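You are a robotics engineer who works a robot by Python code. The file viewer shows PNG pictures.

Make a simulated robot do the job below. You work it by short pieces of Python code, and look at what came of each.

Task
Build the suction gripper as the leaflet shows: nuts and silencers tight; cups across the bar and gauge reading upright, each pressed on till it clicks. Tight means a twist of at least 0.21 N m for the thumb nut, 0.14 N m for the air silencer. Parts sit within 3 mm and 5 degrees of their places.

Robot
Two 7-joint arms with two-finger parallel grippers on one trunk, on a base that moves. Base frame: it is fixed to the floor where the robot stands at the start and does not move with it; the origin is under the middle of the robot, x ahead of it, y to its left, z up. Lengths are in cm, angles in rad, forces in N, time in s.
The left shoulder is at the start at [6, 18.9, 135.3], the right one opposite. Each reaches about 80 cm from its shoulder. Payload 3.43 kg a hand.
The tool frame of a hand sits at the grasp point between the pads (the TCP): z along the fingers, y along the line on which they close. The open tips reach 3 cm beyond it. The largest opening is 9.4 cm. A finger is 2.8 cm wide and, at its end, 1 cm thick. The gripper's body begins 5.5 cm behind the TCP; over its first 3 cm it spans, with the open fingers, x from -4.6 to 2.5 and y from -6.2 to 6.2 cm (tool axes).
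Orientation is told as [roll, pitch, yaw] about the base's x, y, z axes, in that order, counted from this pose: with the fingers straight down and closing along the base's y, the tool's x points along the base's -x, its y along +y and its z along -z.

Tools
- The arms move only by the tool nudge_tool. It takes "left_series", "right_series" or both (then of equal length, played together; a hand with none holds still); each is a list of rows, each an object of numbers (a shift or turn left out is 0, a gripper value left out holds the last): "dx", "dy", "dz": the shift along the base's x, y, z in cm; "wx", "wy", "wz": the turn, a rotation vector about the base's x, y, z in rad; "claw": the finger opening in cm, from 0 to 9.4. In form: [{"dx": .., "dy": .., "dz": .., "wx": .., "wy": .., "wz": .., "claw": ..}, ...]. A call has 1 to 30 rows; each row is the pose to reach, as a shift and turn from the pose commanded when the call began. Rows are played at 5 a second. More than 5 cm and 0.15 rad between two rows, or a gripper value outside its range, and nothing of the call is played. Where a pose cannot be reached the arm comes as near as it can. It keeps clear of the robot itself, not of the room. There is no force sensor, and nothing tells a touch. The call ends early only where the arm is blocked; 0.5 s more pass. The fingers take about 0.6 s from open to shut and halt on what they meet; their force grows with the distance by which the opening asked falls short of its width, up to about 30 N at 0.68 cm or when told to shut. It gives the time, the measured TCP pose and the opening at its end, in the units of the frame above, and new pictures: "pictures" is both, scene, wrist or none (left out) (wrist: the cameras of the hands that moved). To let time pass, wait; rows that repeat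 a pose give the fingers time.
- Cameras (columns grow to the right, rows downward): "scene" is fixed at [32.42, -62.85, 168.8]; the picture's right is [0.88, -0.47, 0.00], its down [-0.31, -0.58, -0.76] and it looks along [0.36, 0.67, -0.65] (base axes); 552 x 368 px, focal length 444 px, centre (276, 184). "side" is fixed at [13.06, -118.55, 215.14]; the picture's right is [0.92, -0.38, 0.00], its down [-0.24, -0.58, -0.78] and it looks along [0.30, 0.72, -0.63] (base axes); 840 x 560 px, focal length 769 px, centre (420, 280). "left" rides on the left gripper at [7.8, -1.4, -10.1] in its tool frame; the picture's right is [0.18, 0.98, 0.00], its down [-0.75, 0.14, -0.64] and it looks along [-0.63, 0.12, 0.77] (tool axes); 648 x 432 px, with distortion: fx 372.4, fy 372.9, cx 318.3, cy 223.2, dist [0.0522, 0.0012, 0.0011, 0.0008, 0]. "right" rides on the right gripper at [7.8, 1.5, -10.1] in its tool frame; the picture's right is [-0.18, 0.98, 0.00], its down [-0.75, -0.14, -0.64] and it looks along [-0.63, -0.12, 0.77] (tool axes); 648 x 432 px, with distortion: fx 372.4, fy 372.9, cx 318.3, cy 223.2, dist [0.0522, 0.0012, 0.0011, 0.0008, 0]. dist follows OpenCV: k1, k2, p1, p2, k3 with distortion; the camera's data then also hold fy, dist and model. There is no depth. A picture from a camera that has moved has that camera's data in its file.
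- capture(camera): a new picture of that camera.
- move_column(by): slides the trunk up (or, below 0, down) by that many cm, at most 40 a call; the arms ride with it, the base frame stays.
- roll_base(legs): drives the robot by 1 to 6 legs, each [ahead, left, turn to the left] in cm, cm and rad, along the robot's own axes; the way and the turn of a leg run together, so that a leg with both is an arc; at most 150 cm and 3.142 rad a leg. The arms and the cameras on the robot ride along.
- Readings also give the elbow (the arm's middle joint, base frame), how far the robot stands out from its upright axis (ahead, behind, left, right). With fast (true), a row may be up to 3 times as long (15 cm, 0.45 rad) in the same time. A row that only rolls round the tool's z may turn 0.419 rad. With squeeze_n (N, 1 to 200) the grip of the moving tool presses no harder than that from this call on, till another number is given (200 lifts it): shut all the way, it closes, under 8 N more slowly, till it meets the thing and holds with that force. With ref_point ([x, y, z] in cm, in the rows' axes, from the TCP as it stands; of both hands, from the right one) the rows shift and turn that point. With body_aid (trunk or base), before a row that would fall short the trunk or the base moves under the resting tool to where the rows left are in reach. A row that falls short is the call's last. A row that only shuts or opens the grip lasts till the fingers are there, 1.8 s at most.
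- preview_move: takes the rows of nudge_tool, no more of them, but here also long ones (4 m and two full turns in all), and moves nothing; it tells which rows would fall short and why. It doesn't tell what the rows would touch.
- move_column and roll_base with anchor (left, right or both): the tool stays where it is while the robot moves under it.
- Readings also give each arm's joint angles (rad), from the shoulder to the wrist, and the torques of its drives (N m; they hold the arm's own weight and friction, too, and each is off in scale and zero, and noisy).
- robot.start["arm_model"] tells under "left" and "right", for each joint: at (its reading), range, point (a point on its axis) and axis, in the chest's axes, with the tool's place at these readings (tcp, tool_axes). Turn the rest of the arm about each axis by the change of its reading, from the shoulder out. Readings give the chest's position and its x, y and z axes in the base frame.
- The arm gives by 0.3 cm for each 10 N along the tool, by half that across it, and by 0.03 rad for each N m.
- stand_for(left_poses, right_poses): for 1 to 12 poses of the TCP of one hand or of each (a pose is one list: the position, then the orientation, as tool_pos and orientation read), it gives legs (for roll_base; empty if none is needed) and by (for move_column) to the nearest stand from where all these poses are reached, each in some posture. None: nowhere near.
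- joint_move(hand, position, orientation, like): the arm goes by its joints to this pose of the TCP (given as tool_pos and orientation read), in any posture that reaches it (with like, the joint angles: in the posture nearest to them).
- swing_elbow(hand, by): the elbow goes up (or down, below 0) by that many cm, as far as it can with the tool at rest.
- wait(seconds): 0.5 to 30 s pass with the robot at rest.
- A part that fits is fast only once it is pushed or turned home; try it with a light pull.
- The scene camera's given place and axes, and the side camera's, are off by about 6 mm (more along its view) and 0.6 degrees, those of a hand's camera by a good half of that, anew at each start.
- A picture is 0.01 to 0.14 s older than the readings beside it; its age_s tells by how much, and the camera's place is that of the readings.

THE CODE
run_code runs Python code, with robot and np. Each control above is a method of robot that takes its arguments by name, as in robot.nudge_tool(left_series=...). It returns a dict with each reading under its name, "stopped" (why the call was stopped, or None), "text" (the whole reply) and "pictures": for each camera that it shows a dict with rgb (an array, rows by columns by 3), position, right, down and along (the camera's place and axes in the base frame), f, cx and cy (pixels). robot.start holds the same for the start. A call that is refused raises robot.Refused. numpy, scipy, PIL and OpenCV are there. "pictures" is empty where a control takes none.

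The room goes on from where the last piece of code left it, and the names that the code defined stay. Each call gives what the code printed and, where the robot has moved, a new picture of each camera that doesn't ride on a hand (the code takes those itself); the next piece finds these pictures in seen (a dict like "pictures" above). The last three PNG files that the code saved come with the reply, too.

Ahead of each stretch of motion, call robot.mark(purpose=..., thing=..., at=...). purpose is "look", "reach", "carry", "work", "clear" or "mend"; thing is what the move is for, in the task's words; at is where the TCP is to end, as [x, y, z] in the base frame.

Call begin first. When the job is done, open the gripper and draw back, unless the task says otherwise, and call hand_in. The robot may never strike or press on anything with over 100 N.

Request:
begin()

```text
The code runs in /workdir/runs/start0.
clock: 0.0
left_tool_pos: [24.1, 49.89, 115.96]
left_orientation: [-0.001, 0.002, -0.001]
left_opening: 9.41
left_joint angles: [1.044, 0.374, 0.428, 1.834, 0.0, 0.506, -1.044]
left_joint torques: [0.5, -11.58, -8.19, -1.86, -0.03, -0.17, 0.13]
left_elbow: [15.92, 35.79, 158.43]
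right_tool_pos: [38.22, -34.51, 119.04]
right_orientation: [-0.001, 0.002, 0.0]
right_opening: 9.42
right_joint angles: [0.456, 0.332, 0.356, 1.871, 0.0, 0.583, -0.456]
right_joint torques: [0.09, -10.05, -8.04, -3.6, 0.04, -0.02, 0.04]
right_elbow: [22.13, -26.73, 160.27]
trunk travel left (down, up): [-92.5, 6.5]
robot x, y, heading: [0.24, -0.35, 0.0]
stands out: [43.6, 23.0, 56.0, 40.8]
chest position: [0.09, 0.07, 135.33]
chest axes: [[1.0, 0.0, -0.001], [0.0, 1.0, -0.0005], [0.001, 0.0005, 1.0]]
at 0 s; pictures: scene, side
```

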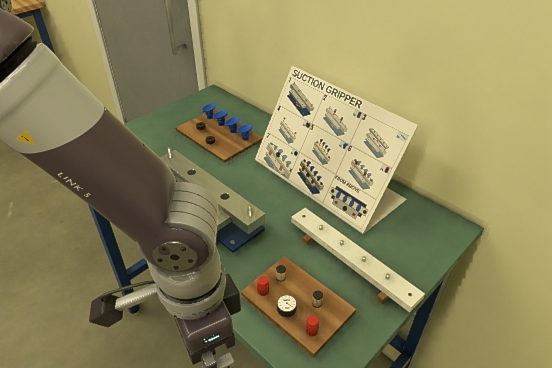

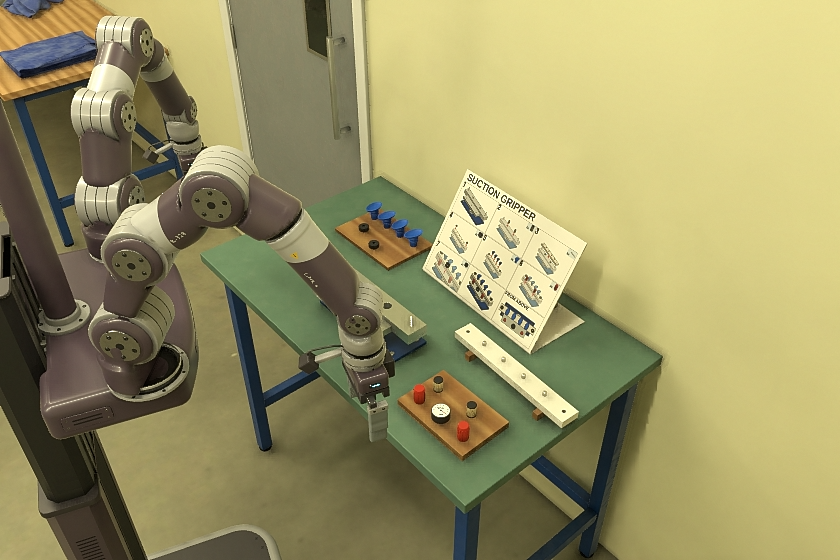

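```python
import cv2, json
from PIL import Image
print(robot.start.keys())
for k,v in robot.start.items():
    if k not in('pictures','text'): print(k, v)
P={}
for c in ['scene','side','left','right']:
    r=robot.capture(camera=c)
    P[c]=r['pictures'][c]
    print(c,{k:v for k,v in P[c].items() if k!='rgb'})
def save(name,img,box=None,s=1,interp=cv2.INTER_CUBIC):
    if box is not None:
        x0,y0,x1,y1=box; img=img[y0:y1,x0:x1]
    if s!=1: img=cv2.resize(img,None,fx=s,fy=s,interpolation=interp)
    Image.fromarray(img).save(name)
save('a.png',P['side']['rgb'],(410,160,600,360),5)
save('b.png',P['scene']['rgb'],(245,55,425,240),5)
save('c.png',np.hstack([P['left']['rgb'],P['right']['rgb']]))
```

```text
dict_keys(['stopped', 'text', 'clock', 'left_tool_pos', 'left_orientation', 'left_opening', 'left_joint angles', 'left_joint torques', 'left_elbow', 'right_tool_pos', 'right_orientation', 'right_opening', 'right_joint angles', 'right_joint torques', 'right_elbow', 'trunk travel left (down, up)', 'robot x, y, heading', 'stands out', 'chest position', 'chest axes', 'pictures', 'arm_model'])
stopped None
clock 0.0
left_tool_pos [24.1, 49.89, 115.96]
left_orientation [-0.001, 0.002, -0.001]
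left_opening 9.41
left_joint angles [1.044, 0.374, 0.428, 1.834, 0.0, 0.506, -1.044]
left_joint torques [0.5, -11.58, -8.19, -1.86, -0.03, -0.17, 0.13]
left_elbow [15.92, 35.79, 158.43]
right_tool_pos [38.22, -34.51, 119.04]
right_orientation [-0.001, 0.002, 0.0]
right_opening 9.42
right_joint angles [0.456, 0.332, 0.356, 1.871, 0.0, 0.583, -0.456]
right_joint torques [0.09, -10.05, -8.04, -3.6, 0.04, -0.02, 0.04]
right_elbow [22.13, -26.73, 160.27]
trunk travel left (down, up) [-92.5, 6.5]
robot x, y, heading [0.24, -0.35, 0.0]
stands out [43.6, 23.0, 56.0, 40.8]
chest position [0.09, 0.07, 135.33]
chest axes [[1.0, 0.0, -0.001], [0.0, 1.0, -0.0005], [0.001, 0.0005, 1.0]]
arm_model {'left': {'at': [1.04406, 0.3728, 0.42813, 1.83504, -0.00017, 0.50545, -1.04406], 'range': [[-2.25147, 2.25147], [-0.31416, 2.70526], [-0.45379, 1.65806], [0.03491, 2.56563], [-2.86234, 2.86234], [-2.00713, 0.95993], [-3.00197, 3.00197]], 'point': [[5.88, 18.82, -9.95], [5.87, 18.82, 0.05], [8.76, 23.81, 14.85], [15.69, 35.75, 23.42], [19.33, 42.0, 17.53], [23.83, 49.71, 1.45], [23.83, 49.71, -5.55]], 'axis': [[-0.001, -0.0005, 1.0], [-0.8645, 0.5027, -0.0006], [-0.8645, 0.5027, -0.0006], [-0.8645, 0.5027, -0.0006], [-0.2443, -0.4191, 0.8745], [-0.8644, 0.5028, -0.0006], [-0.001, -0.0006, 1.0]], 'slides': [False, False, False, False, False, False, False], 'tcp': [23.85, 49.72, -19.05], 'tool_axes': [[-1.0, 0.0001, -0.001], [0.0001, 1.0, 0.0006], [0.001, 0.0006, -1.0]]}, 'right': {'at': [0.45588, 0.33196, 0.35535, 1.87064, -0.0007, 0.58294, -0.45518], 'range': [[-2.25147, 2.25147], [-0.31416, 2.70526], [-0.45379, 1.65806], [0.03491, 2.56563], [-2.86234, 2.86234], [-2.00713, 0.95993], [-3.00197, 3.00197]], 'point': [[5.88, -18.94, -9.96], [5.87, -18.95, 0.04], [10.5, -21.23, 15.05], [21.94, -26.85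, 25.13], [28.83, -30.22, 19.82], [37.94, -34.68, 4.48], [37.95, -34.68, -2.52]], 'axis': [[0.001, 0.0005, -1.0], [0.4402, 0.8979, 0.0009], [0.4402, 0.8979, 0.0009], [0.4402, 0.8979, 0.0009], [0.4955, -0.2421, -0.8342], [0.4397, 0.8982, 0.0004], [0.0013, -0.0001, -1.0]], 'slides': [False, False, False, False, False, False, False], 'tcp': [37.97, -34.68, -16.02], 'tool_axes': [[-1.0, 0.0, -0.0013], [0.0, 1.0, -0.0001], [0.0013, -0.0001, -1.0]]}}
scene {'position': array([ 32.42, -62.85, 168.8 ]), 'right': array([ 0.8817, -0.4718,  0.    ]), 'down': array([-0.3083, -0.5762, -0.7569]), 'along': array([ 0.3571,  0.6674, -0.6535]), 'f': 443.8, 'cx': 276.0, 'cy': 184.0, 'age_s': 0.042}
side {'position': array([  13.06, -118.55,  215.14]), 'right': array([ 0.9233, -0.384 ,  0.    ]), 'down': array([-0.2415, -0.5808, -0.7774]), 'along': array([ 0.2985,  0.7178, -0.629 ]), 'f': 769.3, 'cx': 420.0, 'cy': 280.0, 'age_s': 0.022}
left {'position': array([ 16.26,  48.34, 126.15]), 'right': array([-1.842e-01,  9.829e-01, -7.000e-04]), 'down': array([0.7534, 0.1417, 0.642 ]), 'along': array([ 0.6311,  0.1178, -0.7667]), 'f': 372.4, 'cx': 318.3, 'cy': 223.2, 'fy': 372.9, 'dist': array([0.0522, 0.0012, 0.0011, 0.0008, 0.    ]), 'model': 'radial', 'age_s': 0.035}
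right {'position': array([ 30.44, -33.03, 129.28]), 'right': array([ 0.1837,  0.983 , -0.0019]), 'down': array([ 0.7544, -0.1397,  0.6414]), 'along': array([ 0.6302, -0.1192, -0.7672]), 'f': 372.4, 'cx': 318.3, 'cy': 223.2, 'fy': 372.9, 'dist': array([0.0522, 0.0012, 0.0011, 0.0008, 0.    ]), 'model': 'radial', 'age_s': 0.031}
at 0 s; pictures: a.png, b.png, c.png
```

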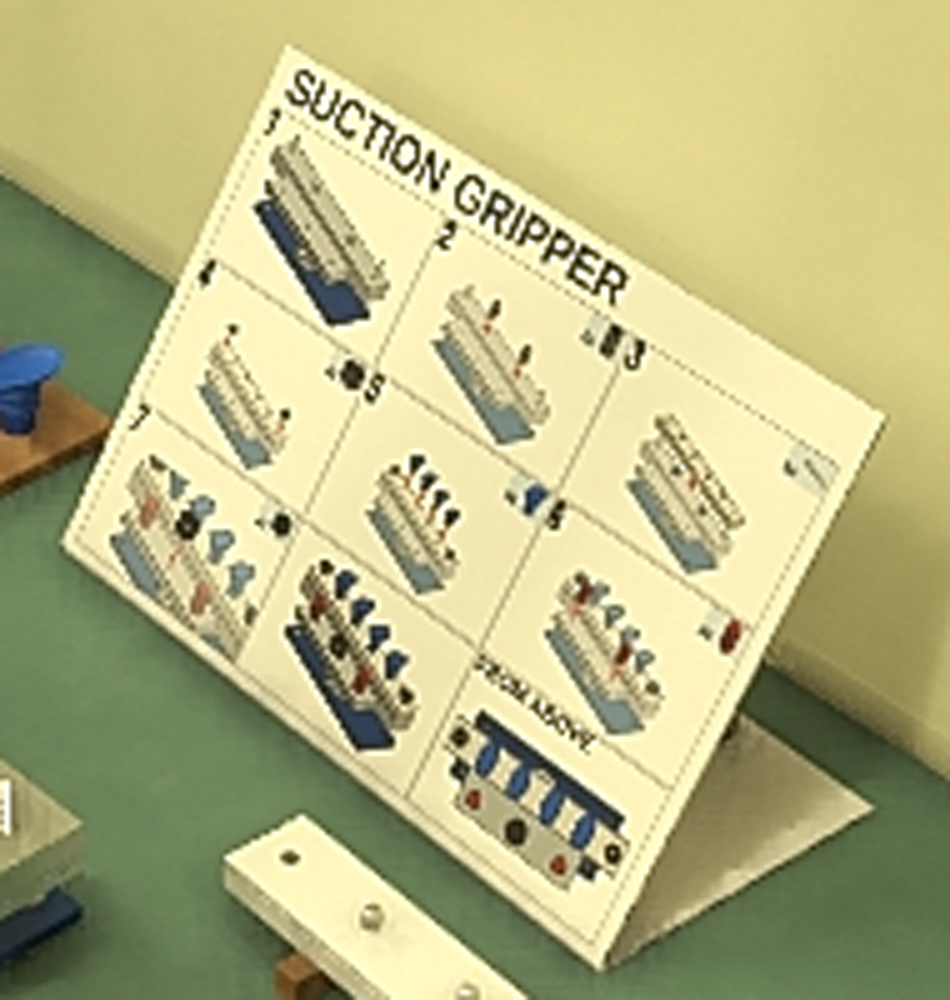

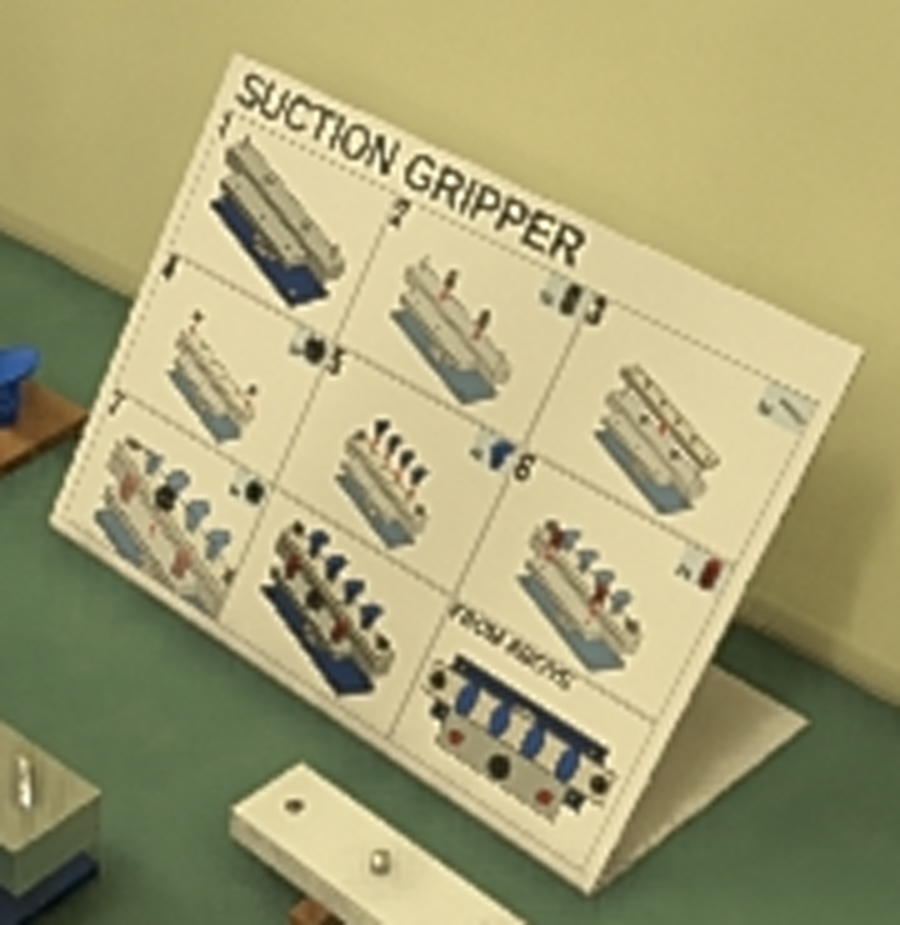

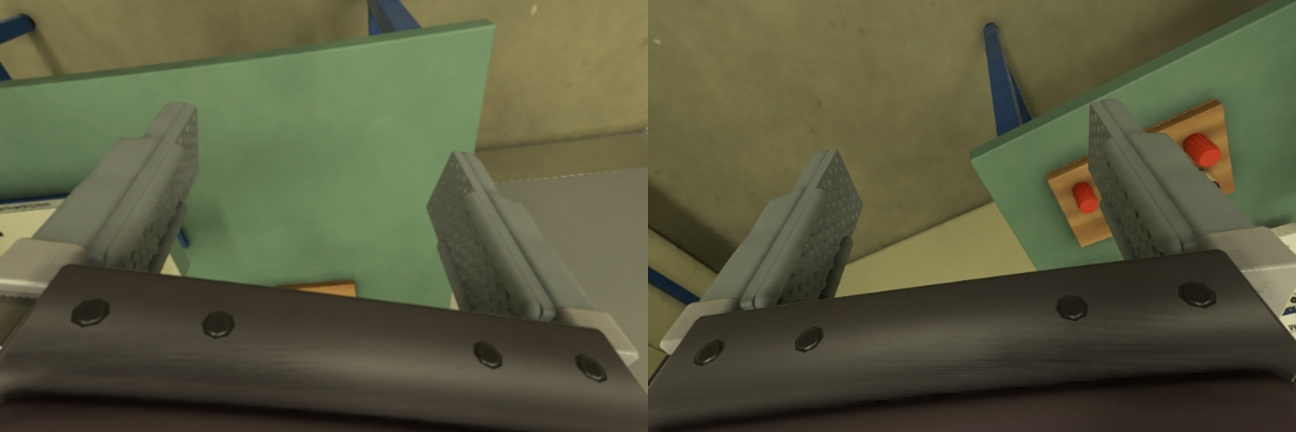

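```python
save('a.png',P['side']['rgb'],(310,180,600,480),4)
save('b.png',P['scene']['rgb'],(150,90,290,260),6)
save('c.png',P['scene']['rgb'],(230,195,440,365),6)
```

```text
at 0 s; pictures: a.png, b.png, c.png
```

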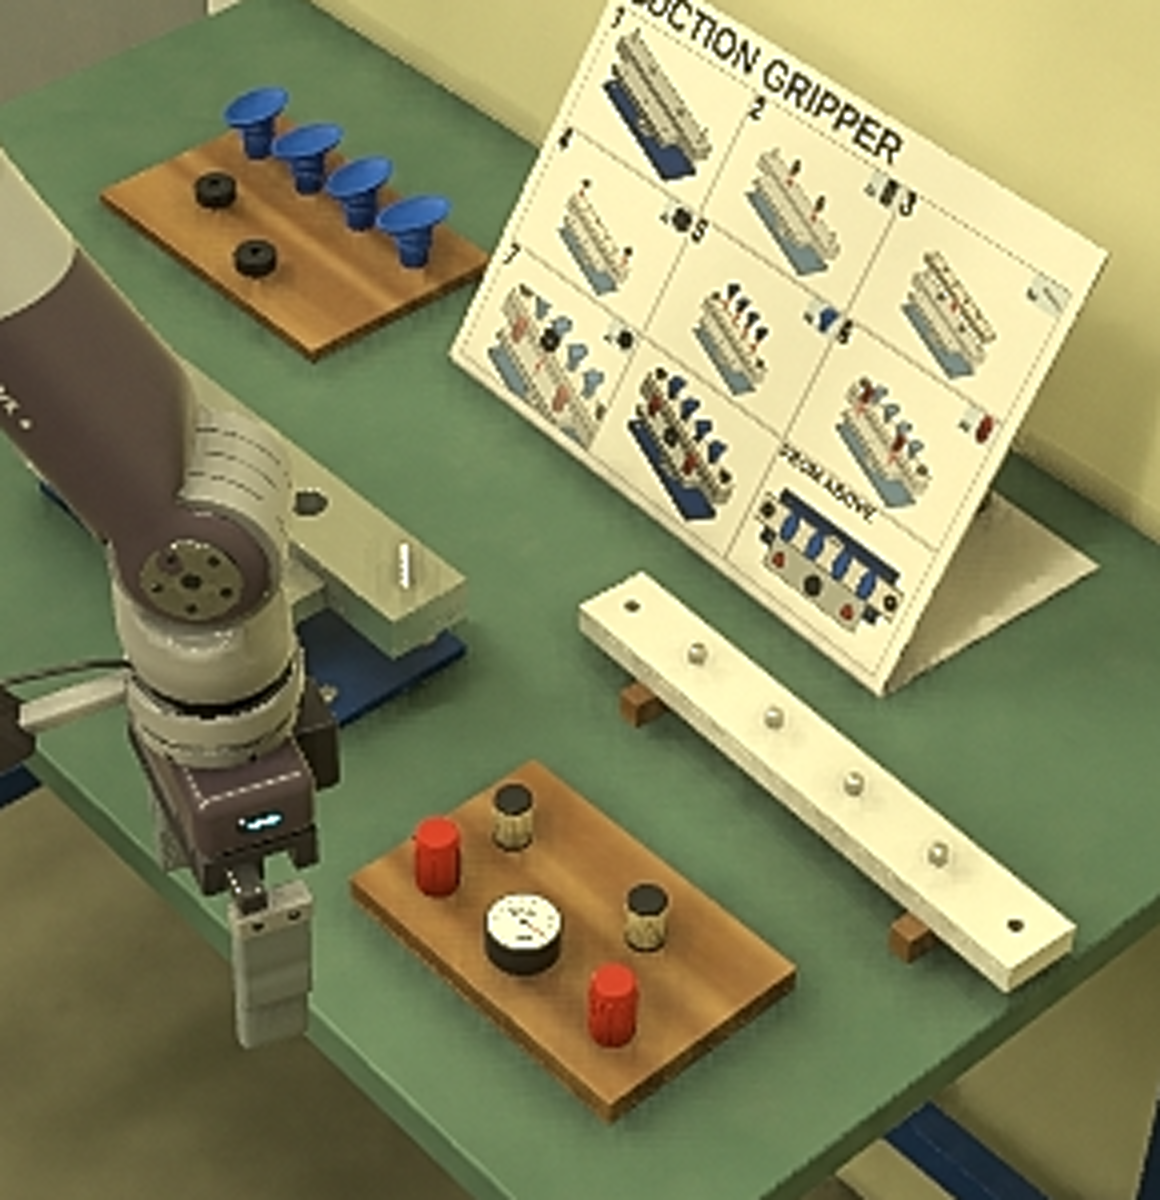

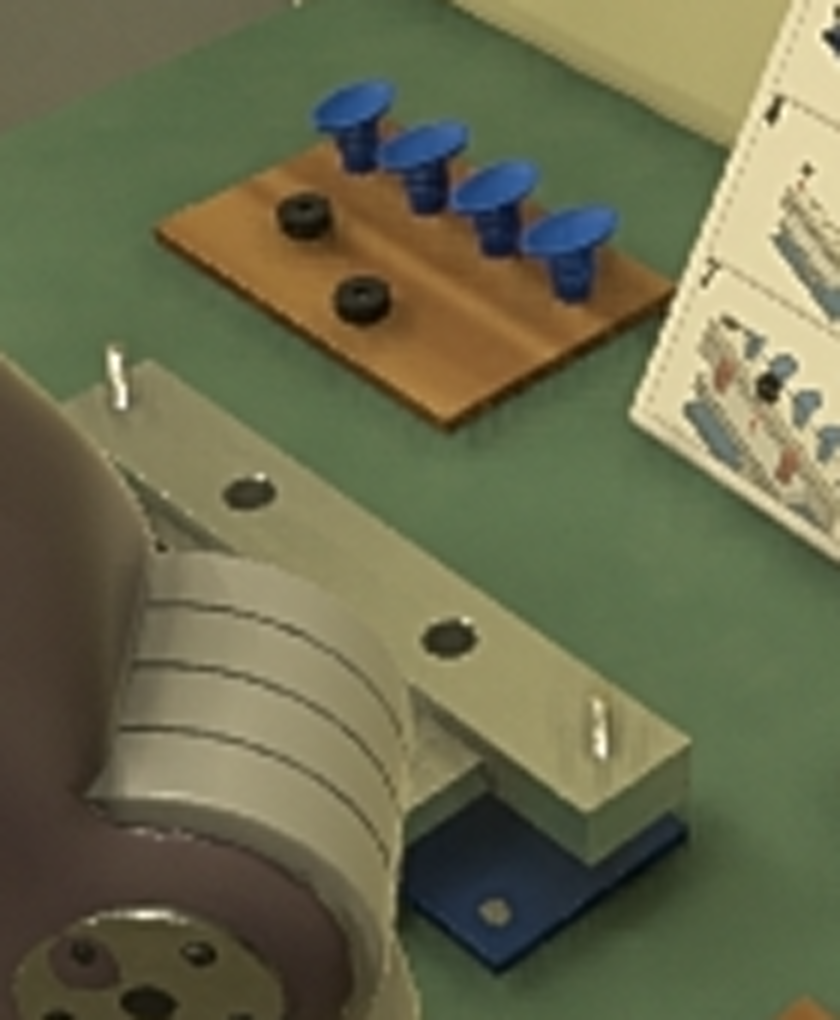

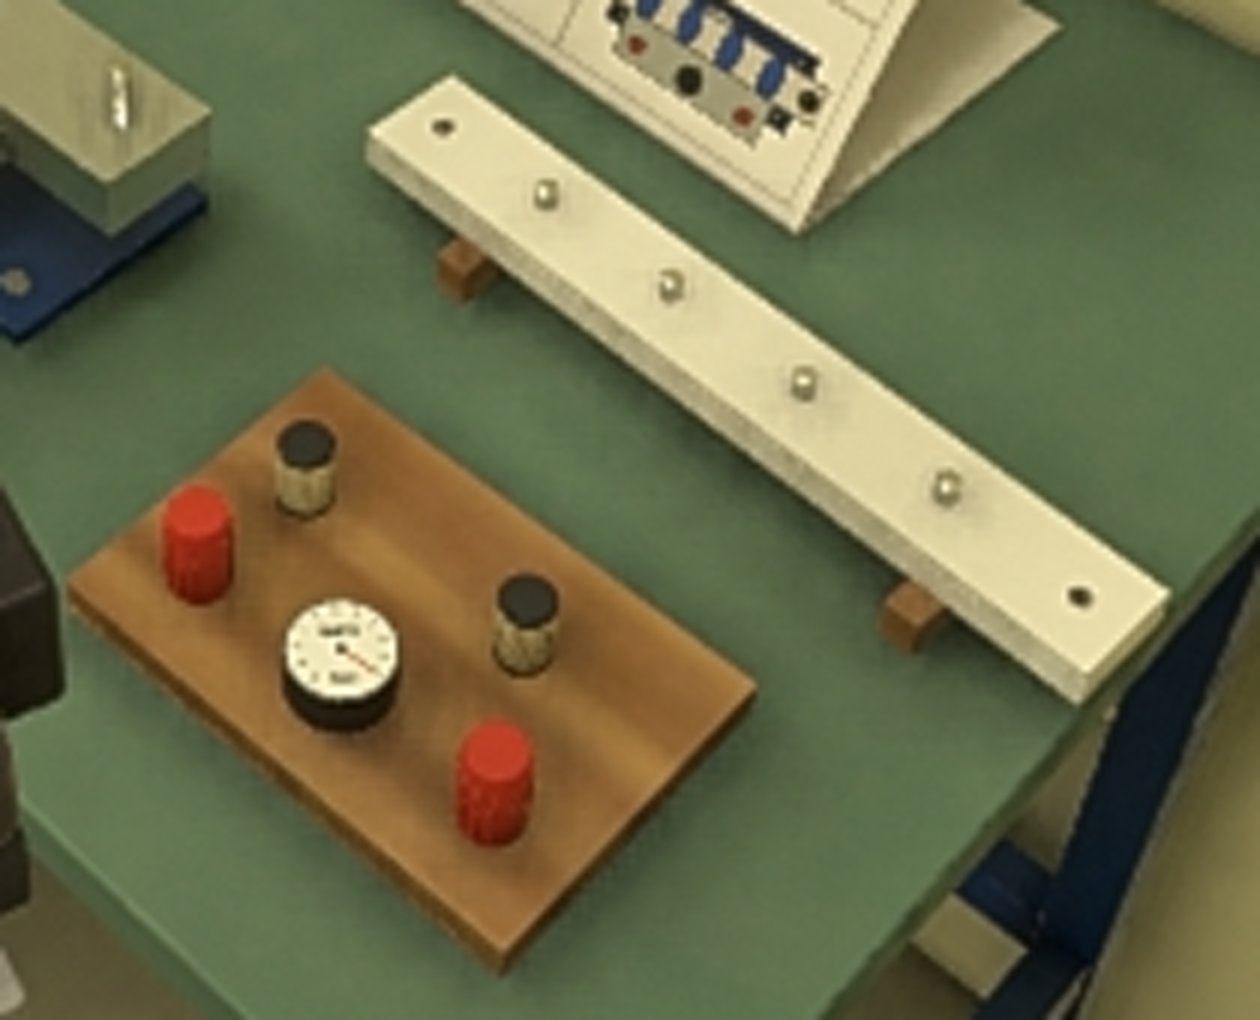

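```python
from scipy.spatial.transform import Rotation as Rot
from scipy.optimize import least_squares
def camR(c):
    R=np.stack([c['right'],c['down'],c['along']],1).astype(float)
    u,_,vt=np.linalg.svd(R); return u@vt
def Kof(c): return np.array([[c['f'],0,c['cx']],[0,c.get('fy',c['f']),c['cy']],[0,0,1.]])
def ray(c,uv):
    d=np.array(c.get('dist',np.zeros(5)),float)
    p=cv2.undistortPoints(np.array([[uv]],float),Kof(c),d)[0,0]
    v=camR(c)@np.array([p[0],p[1],1]); return np.array(c['position'],float),v/np.linalg.norm(v)
def proj(c,X):
    X=np.atleast_2d(np.array(X,float)); Xc=(X-c['position'])@camR(c)
    d=np.array(c.get('dist',np.zeros(5)),float)
    p,_=cv2.projectPoints(Xc.reshape(-1,1,3),np.zeros(3),np.zeros(3),Kof(c),d)
    return p[:,0] if len(X)>1 else p[0,0]
def tri(obs):
    A=np.zeros((3,3));b=np.zeros(3)
    for c,uv in obs:
        o,v=ray(c,uv);M=np.eye(3)-np.outer(v,v);A+=M;b+=M@o
    X=np.linalg.solve(A,b)
    return X,[np.round(proj(c,X)-uv,1) for c,uv in obs]
def onz(c,uv,z):
    o,v=ray(c,uv); return o+v*(z-o[2])/v[2]
def un(p,box,s): return (box[0]+(p[0]+.5)/s-.5, box[1]+(p[1]+.5)/s-.5)
np.set_printoptions(precision=2,suppress=True,linewidth=160)
sd=lambda p:un(p,(310,180),4); sb=lambda p:un(p,(150,90),6); sc=lambda p:un(p,(230,195),6)
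pairs={'sil1':(sd((437,832)),sc((198,510))),'sil2':(sd((613,980)),sc((497,747))),'gauge':(sd((523,920)),sc((341,648))),
'f1':(sd((513,798)),sc((305,443))),'f2':(sd((647,898)),sc((527,599))),
'barh1':(sd((632,606)),sc((443,126))),'barh2':(sd((1015,925)),sc((1080,597))),
'pocket2':(sd((309,502)),sb((449,638))),'stud2base':(sd((404,585)),sb((600,757))),
'nut1':(sd((215,183)),sb((304,207))),'nut2':(sd((255,252)),sb((362,291))),
'cup1':(sd((257,106)),sb((354,104))),'cup4':(sd((414,214)),sb((570,231))),
'trayR_near':(sd((610,1104)),sc((502,955))),'trayR_left':(sd((351,879)),sc((68,580))),
'leafBL':(sd((450,355)),sb((630,413))),'leafBR':(sd((885,695)),sc((797,234))),
'leafTL':(un((288,44),(410,160),5),un((236,54),(245,55),5)),'leafTR':(un((886,415),(410,160),5),un((863,350),(245,55),5))}
for k,(a,b) in pairs.items():
    print(k,*tri([(P['side'],a),(P['scene'],b)]))
save('a.png',P['right']['rgb'],(300,0,648,280),3)
```

```text
sil1 [60.52 -3.62 82.05] [array([-0.2,  0.1]), array([ 0.2, -0.1])]
sil2 [ 64.35 -19.7   84.66] [array([ 0.1, -0. ]), array([-0.1,  0. ])]
gauge [ 62.18 -12.33  82.75] [array([-0.2,  0.1]), array([ 0.2, -0.1])]
f1 [66.1  -2.18 81.31] [array([ 0.1, -0. ]), array([-0.1,  0.1])]
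f2 [ 68.94 -14.48  83.95] [array([ 0.1, -0.1]), array([-0.1,  0.1])]
barh1 [80.34 10.89 81.08] [array([ 0.8, -1.3]), array([-0.6,  1.2])]
barh2 [ 86.72 -24.77  84.87] [array([ 0.4, -0.5]), array([-0.4,  0.6])]
pocket2 [72.81 52.43 58.81] [array([-0.6, -0. ]), array([ 0.5, -0. ])]
stud2base [68.22 20.27 78.87] [array([ 0.3, -0.2]), array([-0.3,  0.2])]
nut1 [ 60.71  32.1  105.37] [array([ 1. , -0.3]), array([-0.9,  0.4])]
nut2 [ 56.46  12.13 114.7 ] [array([ 0.9, -0.2]), array([-0.9,  0.3])]
cup1 [ 66.01  39.42 105.19] [array([ 0.5, -0.1]), array([-0.5,  0.1])]
cup4 [ 70.33  24.32 105.61] [array([-1.2, -0.7]), array([1.2, 0.6])]
trayR_near [ 61.51 -25.24  81.74] [array([-0.7,  0.3]), array([ 0.7, -0.4])]
trayR_left [55.83 -1.19 77.51] [array([-0.7,  0.1]), array([ 0.7, -0.1])]
leafBL [72.95 24.71 94.12] [array([-1. , -2.4]), array([1.1, 2.2])]
leafBR [92.43 -0.73 78.88] [array([ 0.4, -0.7]), array([-0.3,  0.6])]
leafTL [ 88.99  33.38 114.62] [array([-0.8, -0.6]), array([0.8, 0.5])]
leafTR [103.69  -0.67 110.51] [array([-0.3, -1.7]), array([0.3, 1.6])]
at 0 s; pictures: a.png
```

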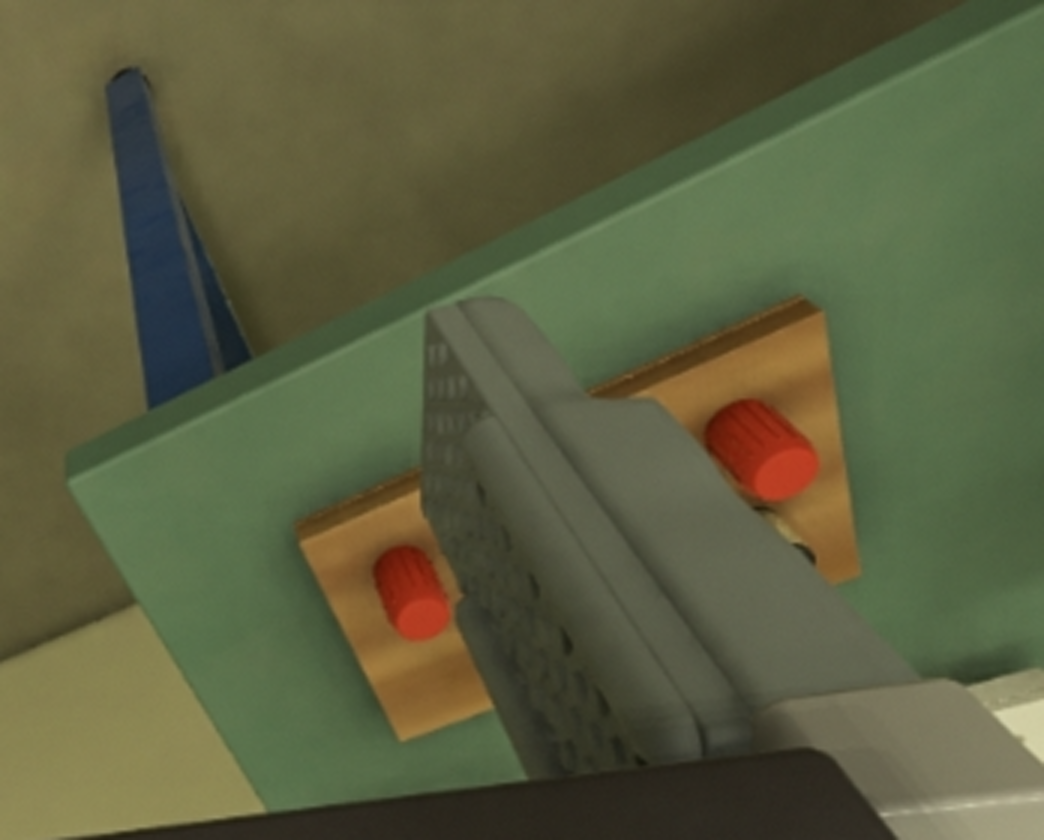

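```python
rr=lambda p:un(p,(300,0),3)
ex={'sil1':rr((787,470)),'sil2':rr((424,618)),'trayR_near':rr((299,541)),'trayR_left':rr((822,313))}
for k,u in ex.items():
    a,b=pairs[k]
    print(k,*tri([(P['side'],a),(P['scene'],b),(P['right'],u)]))
print('table corner',*tri([(P['side'],(466,507)),(P['right'],rr((69,484)))]))
print('table corner L',*tri([(P['side'],(201,255)),(P['left'],(495,26))]))
```

```text
sil1 [58.39 -8.67 88.75] [array([-0.4, -2.5]), array([1.3, 1.4]), array([-0.9, -2.3])]
sil2 [ 62.64 -22.69  89.53] [array([-0.5, -2.7]), array([1.8, 1.6]), array([-0.5, -2.5])]
trayR_near [ 60.36 -27.31  85.52] [array([-0.9, -2.1]), array([2.4, 1.2]), array([-0.1, -2.3])]
trayR_left [54.07 -6.3  84.35] [array([-0.4, -2.6]), array([1.6, 1.5]), array([-0.4, -2.9])]
table corner [ 56.98 -37.62  82.78] [array([ 1.2, -1.5]), array([-1.2, -2.4])]
table corner L [22.65 68.6  81.57] [array([-0.1,  0. ]), array([-0.1,  0.4])]
at 0 s; pictures: none, as the robot has not moved
```

```python
Z={'sil1':89.3,'sil2':89.3,'gauge':88,'f1':88.5,'f2':88.5,'barh1':87,'barh2':87,'pocket2':90,'stud2base':90,'nut1':85.5,'nut2':85.5,'cup1':88.5,'cup4':88.5,'leafBL':83.3,'leafBR':83.3}
for k,z in Z.items():
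    a,b=pairs[k]; print(k,onz(P['side'],a,z),onz(P['scene'],b,z))
for k,p,z in [('stud1',(119,410),90),('pocket1',(249,492),90),('base corner',(497,963),84),('base c2',(687,826),84),('body c',(587,808),90),('body c2',(690,742),90),('body c3',(150,360),90)]:
    print(k,onz(P['scene'],sb(p),z))
for u in [(466,507),(661,357),(381,177),(201,255)]: print('table',onz(P['side'],u,83))
# top view rectification
def topview(c,z,x0=20,x1=115,y0=-45,y1=100,s=8):
    xs=np.arange(x1,x0,-1/s); ys=np.arange(y1,y0,-1/s)
    X,Y=np.meshgrid(xs,ys,indexing='ij')
    uv=proj(c,np.stack([X.ravel(),Y.ravel(),np.full(X.size,z)],1)).reshape(*X.shape,2).astype(np.float32)
    return cv2.remap(c['rgb'],uv[...,0],uv[...,1],cv2.INTER_CUBIC)
save('a.png',topview(P['side'],84)); save('b.png',topview(P['scene'],84))
```

```text
sil1 [57.98 -9.88 89.3 ] [58.13 -8.56 89.3 ]
sil2 [ 62.5  -23.22  89.3 ] [ 62.61 -22.08  89.3 ]
gauge [ 60.28 -16.54  88.  ] [ 60.31 -15.42  88.  ]
f1 [63.23 -8.43 88.5 ] [63.36 -7.16 88.5 ]
f2 [ 66.98 -18.09  88.5 ] [ 67.02 -17.06  88.5 ]
barh1 [77.    4.84 87.  ] [77.48  6.21 87.  ]
barh2 [ 85.36 -26.4   87.  ] [ 85.51 -25.66  87.  ]
pocket2 [61.03 18.25 90.  ] [61.23 19.8  90.  ]
stud2base [63.62  8.9  90.  ] [63.88 10.   90.  ]
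nut1 [69.02 59.33 85.5 ] [69.93 61.91 85.5 ]
nut2 [68.82 50.13 85.5 ] [69.74 52.61 85.5 ]
cup1 [73.91 63.43 88.5 ] [74.99 66.23 88.5 ]
cup4 [79.46 46.19 88.5 ] [80.41 48.42 88.5 ]
leafBL [78.14 36.41 83.3 ] [79.01 38.56 83.3 ]
leafBR [89.66 -4.73 83.3 ] [89.69 -3.64 83.3 ]
stud1 [53.57 42.54 90.  ]
pocket1 [56.97 33.58 90.  ]
base corner [57.28  6.64 84.  ]
base c2 [67.79  9.9  84.  ]
body c [62.14  7.59 90.  ]
body c2 [67.61  9.02 90.  ]
body c3 [56.2  45.77 90.  ]
table [ 56.54 -37.97  83.  ]
table [118.43 -17.71  83.  ]
table [84.56 86.62 83.  ]
table [22.58 66.61 83.  ]
at 0 s; pictures: a.png, b.png
```

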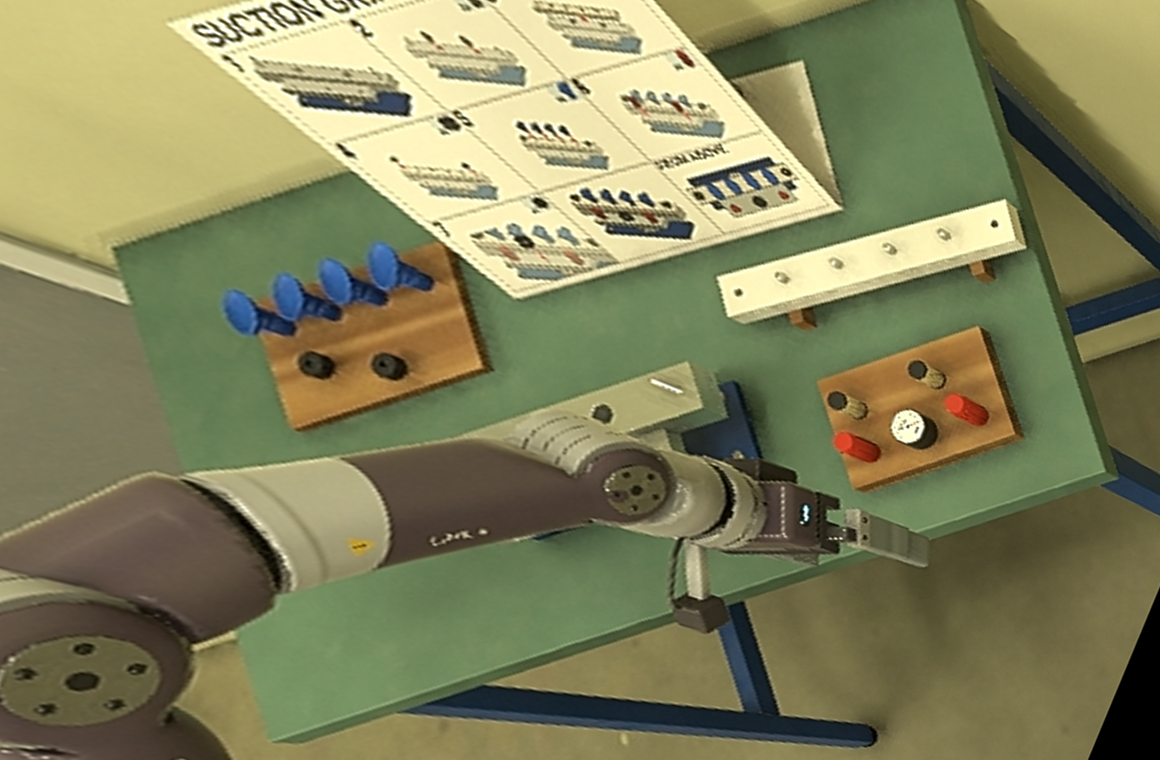

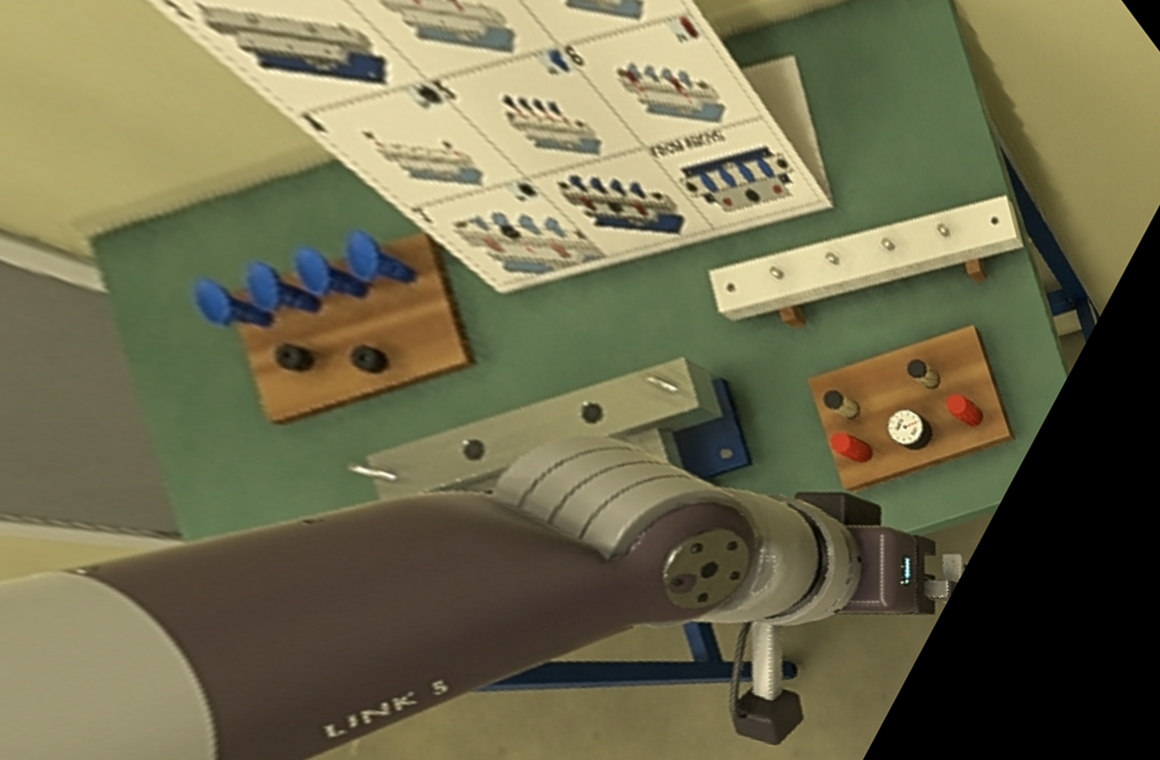

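```python
AM=robot.start['arm_model']
def fk(h,q):
    m=AM[h]; R=np.eye(3); t=np.zeros(3); pts=[]
    for i in range(7):
        p=np.array(m['point'][i]);a=np.array(m['axis'][i]);a=a/np.linalg.norm(a)
        pts.append(R@p+t)
        Ri=Rot.from_rotvec(a*(q[i]-m['at'][i])).as_matrix()
        t=R@(p-Ri@p)+t; R=R@Ri
    return R@np.array(m['tcp'])+t, R@np.array(m['tool_axes']).T, np.array(pts)
R0=np.diag([-1.,1,-1])
def Rof(o): return Rot.from_euler('xyz',o).as_matrix()@R0
def oof(R): return Rot.from_matrix(R@R0.T).as_euler('xyz')
for h in AM:
    p,R,pts=fk(h,AM[h]['at']); print(h,np.linalg.norm(np.diff(np.vstack([pts,p]),axis=0),axis=1))
TH=0.314; U=np.array([np.cos(TH),np.sin(TH),0]); V=np.array([-np.sin(TH),np.cos(TH),0]); O=np.array([39.6,14.3,0])
def tb(u,v,z): return O+u*U+v*V+np.array([0,0,z])
def tuv(p): return np.array([(p-O)@U,(p-O)@V,p[2]])
for u in [(279,545),(262,530),(235,525),(140,548)]:
    print(u,[onz(P['side'],u,z) for z in (15,25,35)])
print('chest',[onz(P['side'],u,120) for u in [(197,350),(170,408),(50,435),(195,320)]])
yaw=TH
Lp=[list(p)+[0,0,yaw] for p in [np.array([74,64,88.]),np.array([80,47,88.]),np.array([69.5,60,87.]),np.array([53.6,42,95.]),np.array([63.7,9.5,95.]),np.array([63.7,9.5,103.])]]
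Rp=[list(p)+[0,0,yaw] for p in [np.array([63.3,-8,88.]),np.array([67,-17.5,88.]),np.array([81.3,-10,87.]),np.array([57,33,93.]),np.array([58,-9,89.]),np.array([50,34,92.]),np.array([56,13,92.])]]
print(robot.stand_for(left_poses=[[float(x) for x in p] for p in Lp],right_poses=[[float(x) for x in p] for p in Rp])['text'])
```

```text
left [10.   15.88 16.25  9.33 18.39  7.   13.5 ]
right [10.   15.87 16.25  9.33 18.39  7.   13.5 ]
(279, 545) [array([23.35, 12.7 , 15.  ]), array([22.83,  6.14, 25.  ]), array([22.32, -0.42, 35.  ])]
(262, 530) [array([19.96, 19.45, 15.  ]), array([19.61, 12.56, 25.  ]), array([19.27,  5.66, 35.  ])]
(235, 525) [array([12.96, 24.19, 15.  ]), array([12.96, 17.06, 25.  ]), array([12.97,  9.92, 35.  ])]
(140, 548) [array([-14.01,  27.19,  15.  ]), array([-12.65,  19.9 ,  25.  ]), array([-11.3 ,  12.62,  35.  ])]
chest [array([ 14.27, -13.01, 120.  ]), array([  7.83, -24.97, 120.  ]), array([-10.46, -23.43, 120.  ]), array([ 15.32,  -4.87, 120.  ])]
legs: [[30.0, 22.5, 0.0], [0.0, 0.0, 0.262]]
by: -10.0
at 0 s; pictures: scene, side
```

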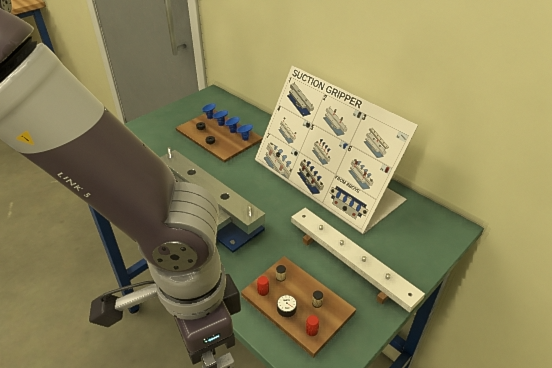

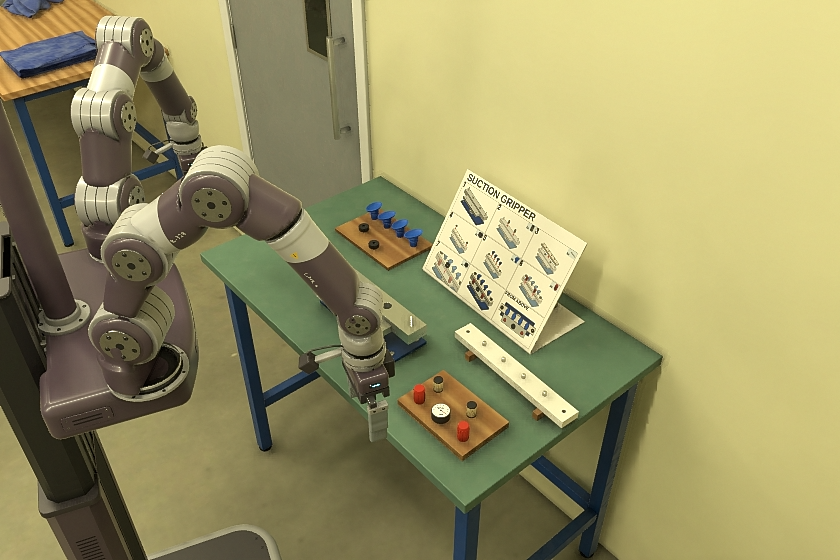

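```python
def ik(h,p,R,q0,fix5=True):
    rg=np.array(AM[h]['range'])
    def f(q):
        pp,RR,_=fk(h,q)
        return np.r_[(pp-p),30*Rot.from_matrix(RR@R.T).as_rotvec(),0.02*(q-q0)]
    s=least_squares(f,np.clip(q0,rg[:,0]+.031,rg[:,1]-.031),bounds=(rg[:,0]+.03,rg[:,1]-.03))
    return s.x,np.linalg.norm(s.fun[:6])
q0=np.array([0,.6,.5,1.5,0,.3,0])
for by in (0,-10,-15,-20,-25):
    for z in (86,94,104,115):
        ok=[r for r in range(10,64,2) if ik('right',np.array([5.88+r,-18.94,z-135.33-by]),R0,q0)[1]<0.05]
        print(by,z,ok[0] if ok else None,ok[-1] if ok else None)
for k,p in {'f1':(63.3,-7.8),'f2':(67,-17.5),'s1':(58,-9),'s2':(62.5,-22.6),'bar':(81.3,-10.2),'pk1':(57,33),'pk2':(61.1,19),'st1':(53.6,42),'st2':(63.7,9.5),'n1':(69.5,60.6),'n2':(69.3,51.4),'c1':(74.5,64.8),'c4':(80,47.3),'leafBL':(78.5,37.5),'leafBR':(89.7,-4.2),'rob':(0,0)}.items():
    print(k,tuv(np.array([*p,0]))[:2])
```

```text
0 86 10 50
0 94 10 54
0 104 10 54
0 115 12 52
-10 86 10 54
-10 94 10 54
-10 104 12 52
-10 115 18 44
-15 86 10 54
-15 94 10 54
-15 104 16 50
-15 115 18 38
-20 86 10 54
-20 94 12 52
-20 104 18 46
-20 115 None None
-25 86 10 54
-25 94 16 50
-25 104 18 40
-25 115 None None
f1 [ 15.72 -28.34]
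f2 [ 16.24 -38.71]
s1 [ 10.3  -27.84]
s2 [ 10.38 -42.17]
bar [ 32.09 -36.18]
pk1 [22.33 12.41]
pk2 [21.9  -2.17]
st1 [21.87 22.02]
st2 [ 21.44 -12.01]
n1 [42.74 34.8 ]
n2 [39.71 26.11]
c1 [48.79 37.25]
c4 [48.62 18.91]
leafBL [44.16 10.05]
leafBR [ 41.94 -33.07]
rob [-42.08  -1.37]
at 0 s; pictures: none, as the robot has not moved
```

```python
im=cv2.resize(P['side']['rgb'][180:560,0:300],None,fx=3,fy=3,interpolation=cv2.INTER_CUBIC).copy()
def dot(im,c,X,box,s,col=(255,0,0),txt=None,r=3):
    u=proj(c,X); p=(int(round((u[0]-box[0]+.5)*s-.5)),int(round((u[1]-box[1]+.5)*s-.5))); cv2.circle(im,p,r,col,-1)
    if txt: cv2.putText(im,txt,(p[0]+4,p[1]-4),0,0.45,col,1)
for z in (135.3,125.3,120,115,110):
    dot(im,P['side'],[6,-18.9,z],(0,180),3,txt=str(z))
    dot(im,P['side'],[6,18.9,z],(0,180),3,txt=str(z))
for x in (-10,0,10,15,20):
    for y in (-28,-15,0,15): dot(im,P['side'],[x,y,120],(0,180),3,(0,255,255),f'{x},{y}')
save('a.png',im)
```

```text
at 0 s; pictures: a.png
```

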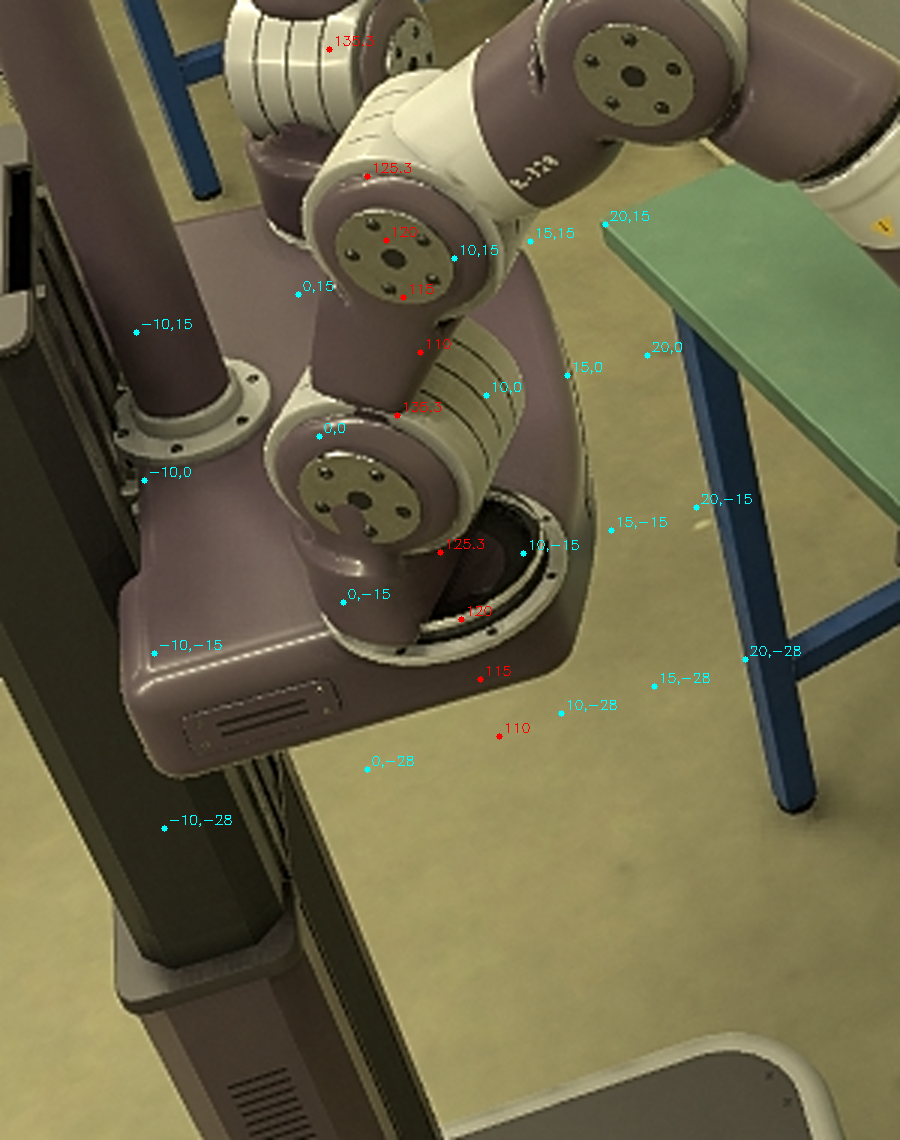

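```python
def avg(cam,n=6):
    L=[robot.capture(camera=cam)['pictures'][cam] for i in range(n)]
    c=dict(L[-1]); c['rgb']=np.clip(np.mean([l['rgb'].astype(float) for l in L],0)+.5,0,255).astype(np.uint8); return c
A_side=avg('side');A_scene=avg('scene')
def rect(c,pts,W=1500,H=1170):
    M=cv2.getPerspectiveTransform(np.float32(pts),np.float32([[0,0],[W,0],[W,H],[0,H]]))
    return cv2.warpPerspective(c['rgb'],M,(W,H),flags=cv2.INTER_LANCZOS4)
a=rect(A_side,[pairs[k][0] for k in('leafTL','leafTR','leafBR','leafBL')])
b=rect(A_scene,[pairs[k][1] for k in('leafTL','leafTR','leafBR','leafBL')])
save('a.png',a);save('b.png',b)
```

```text
at 0 s; pictures: a.png, b.png
```

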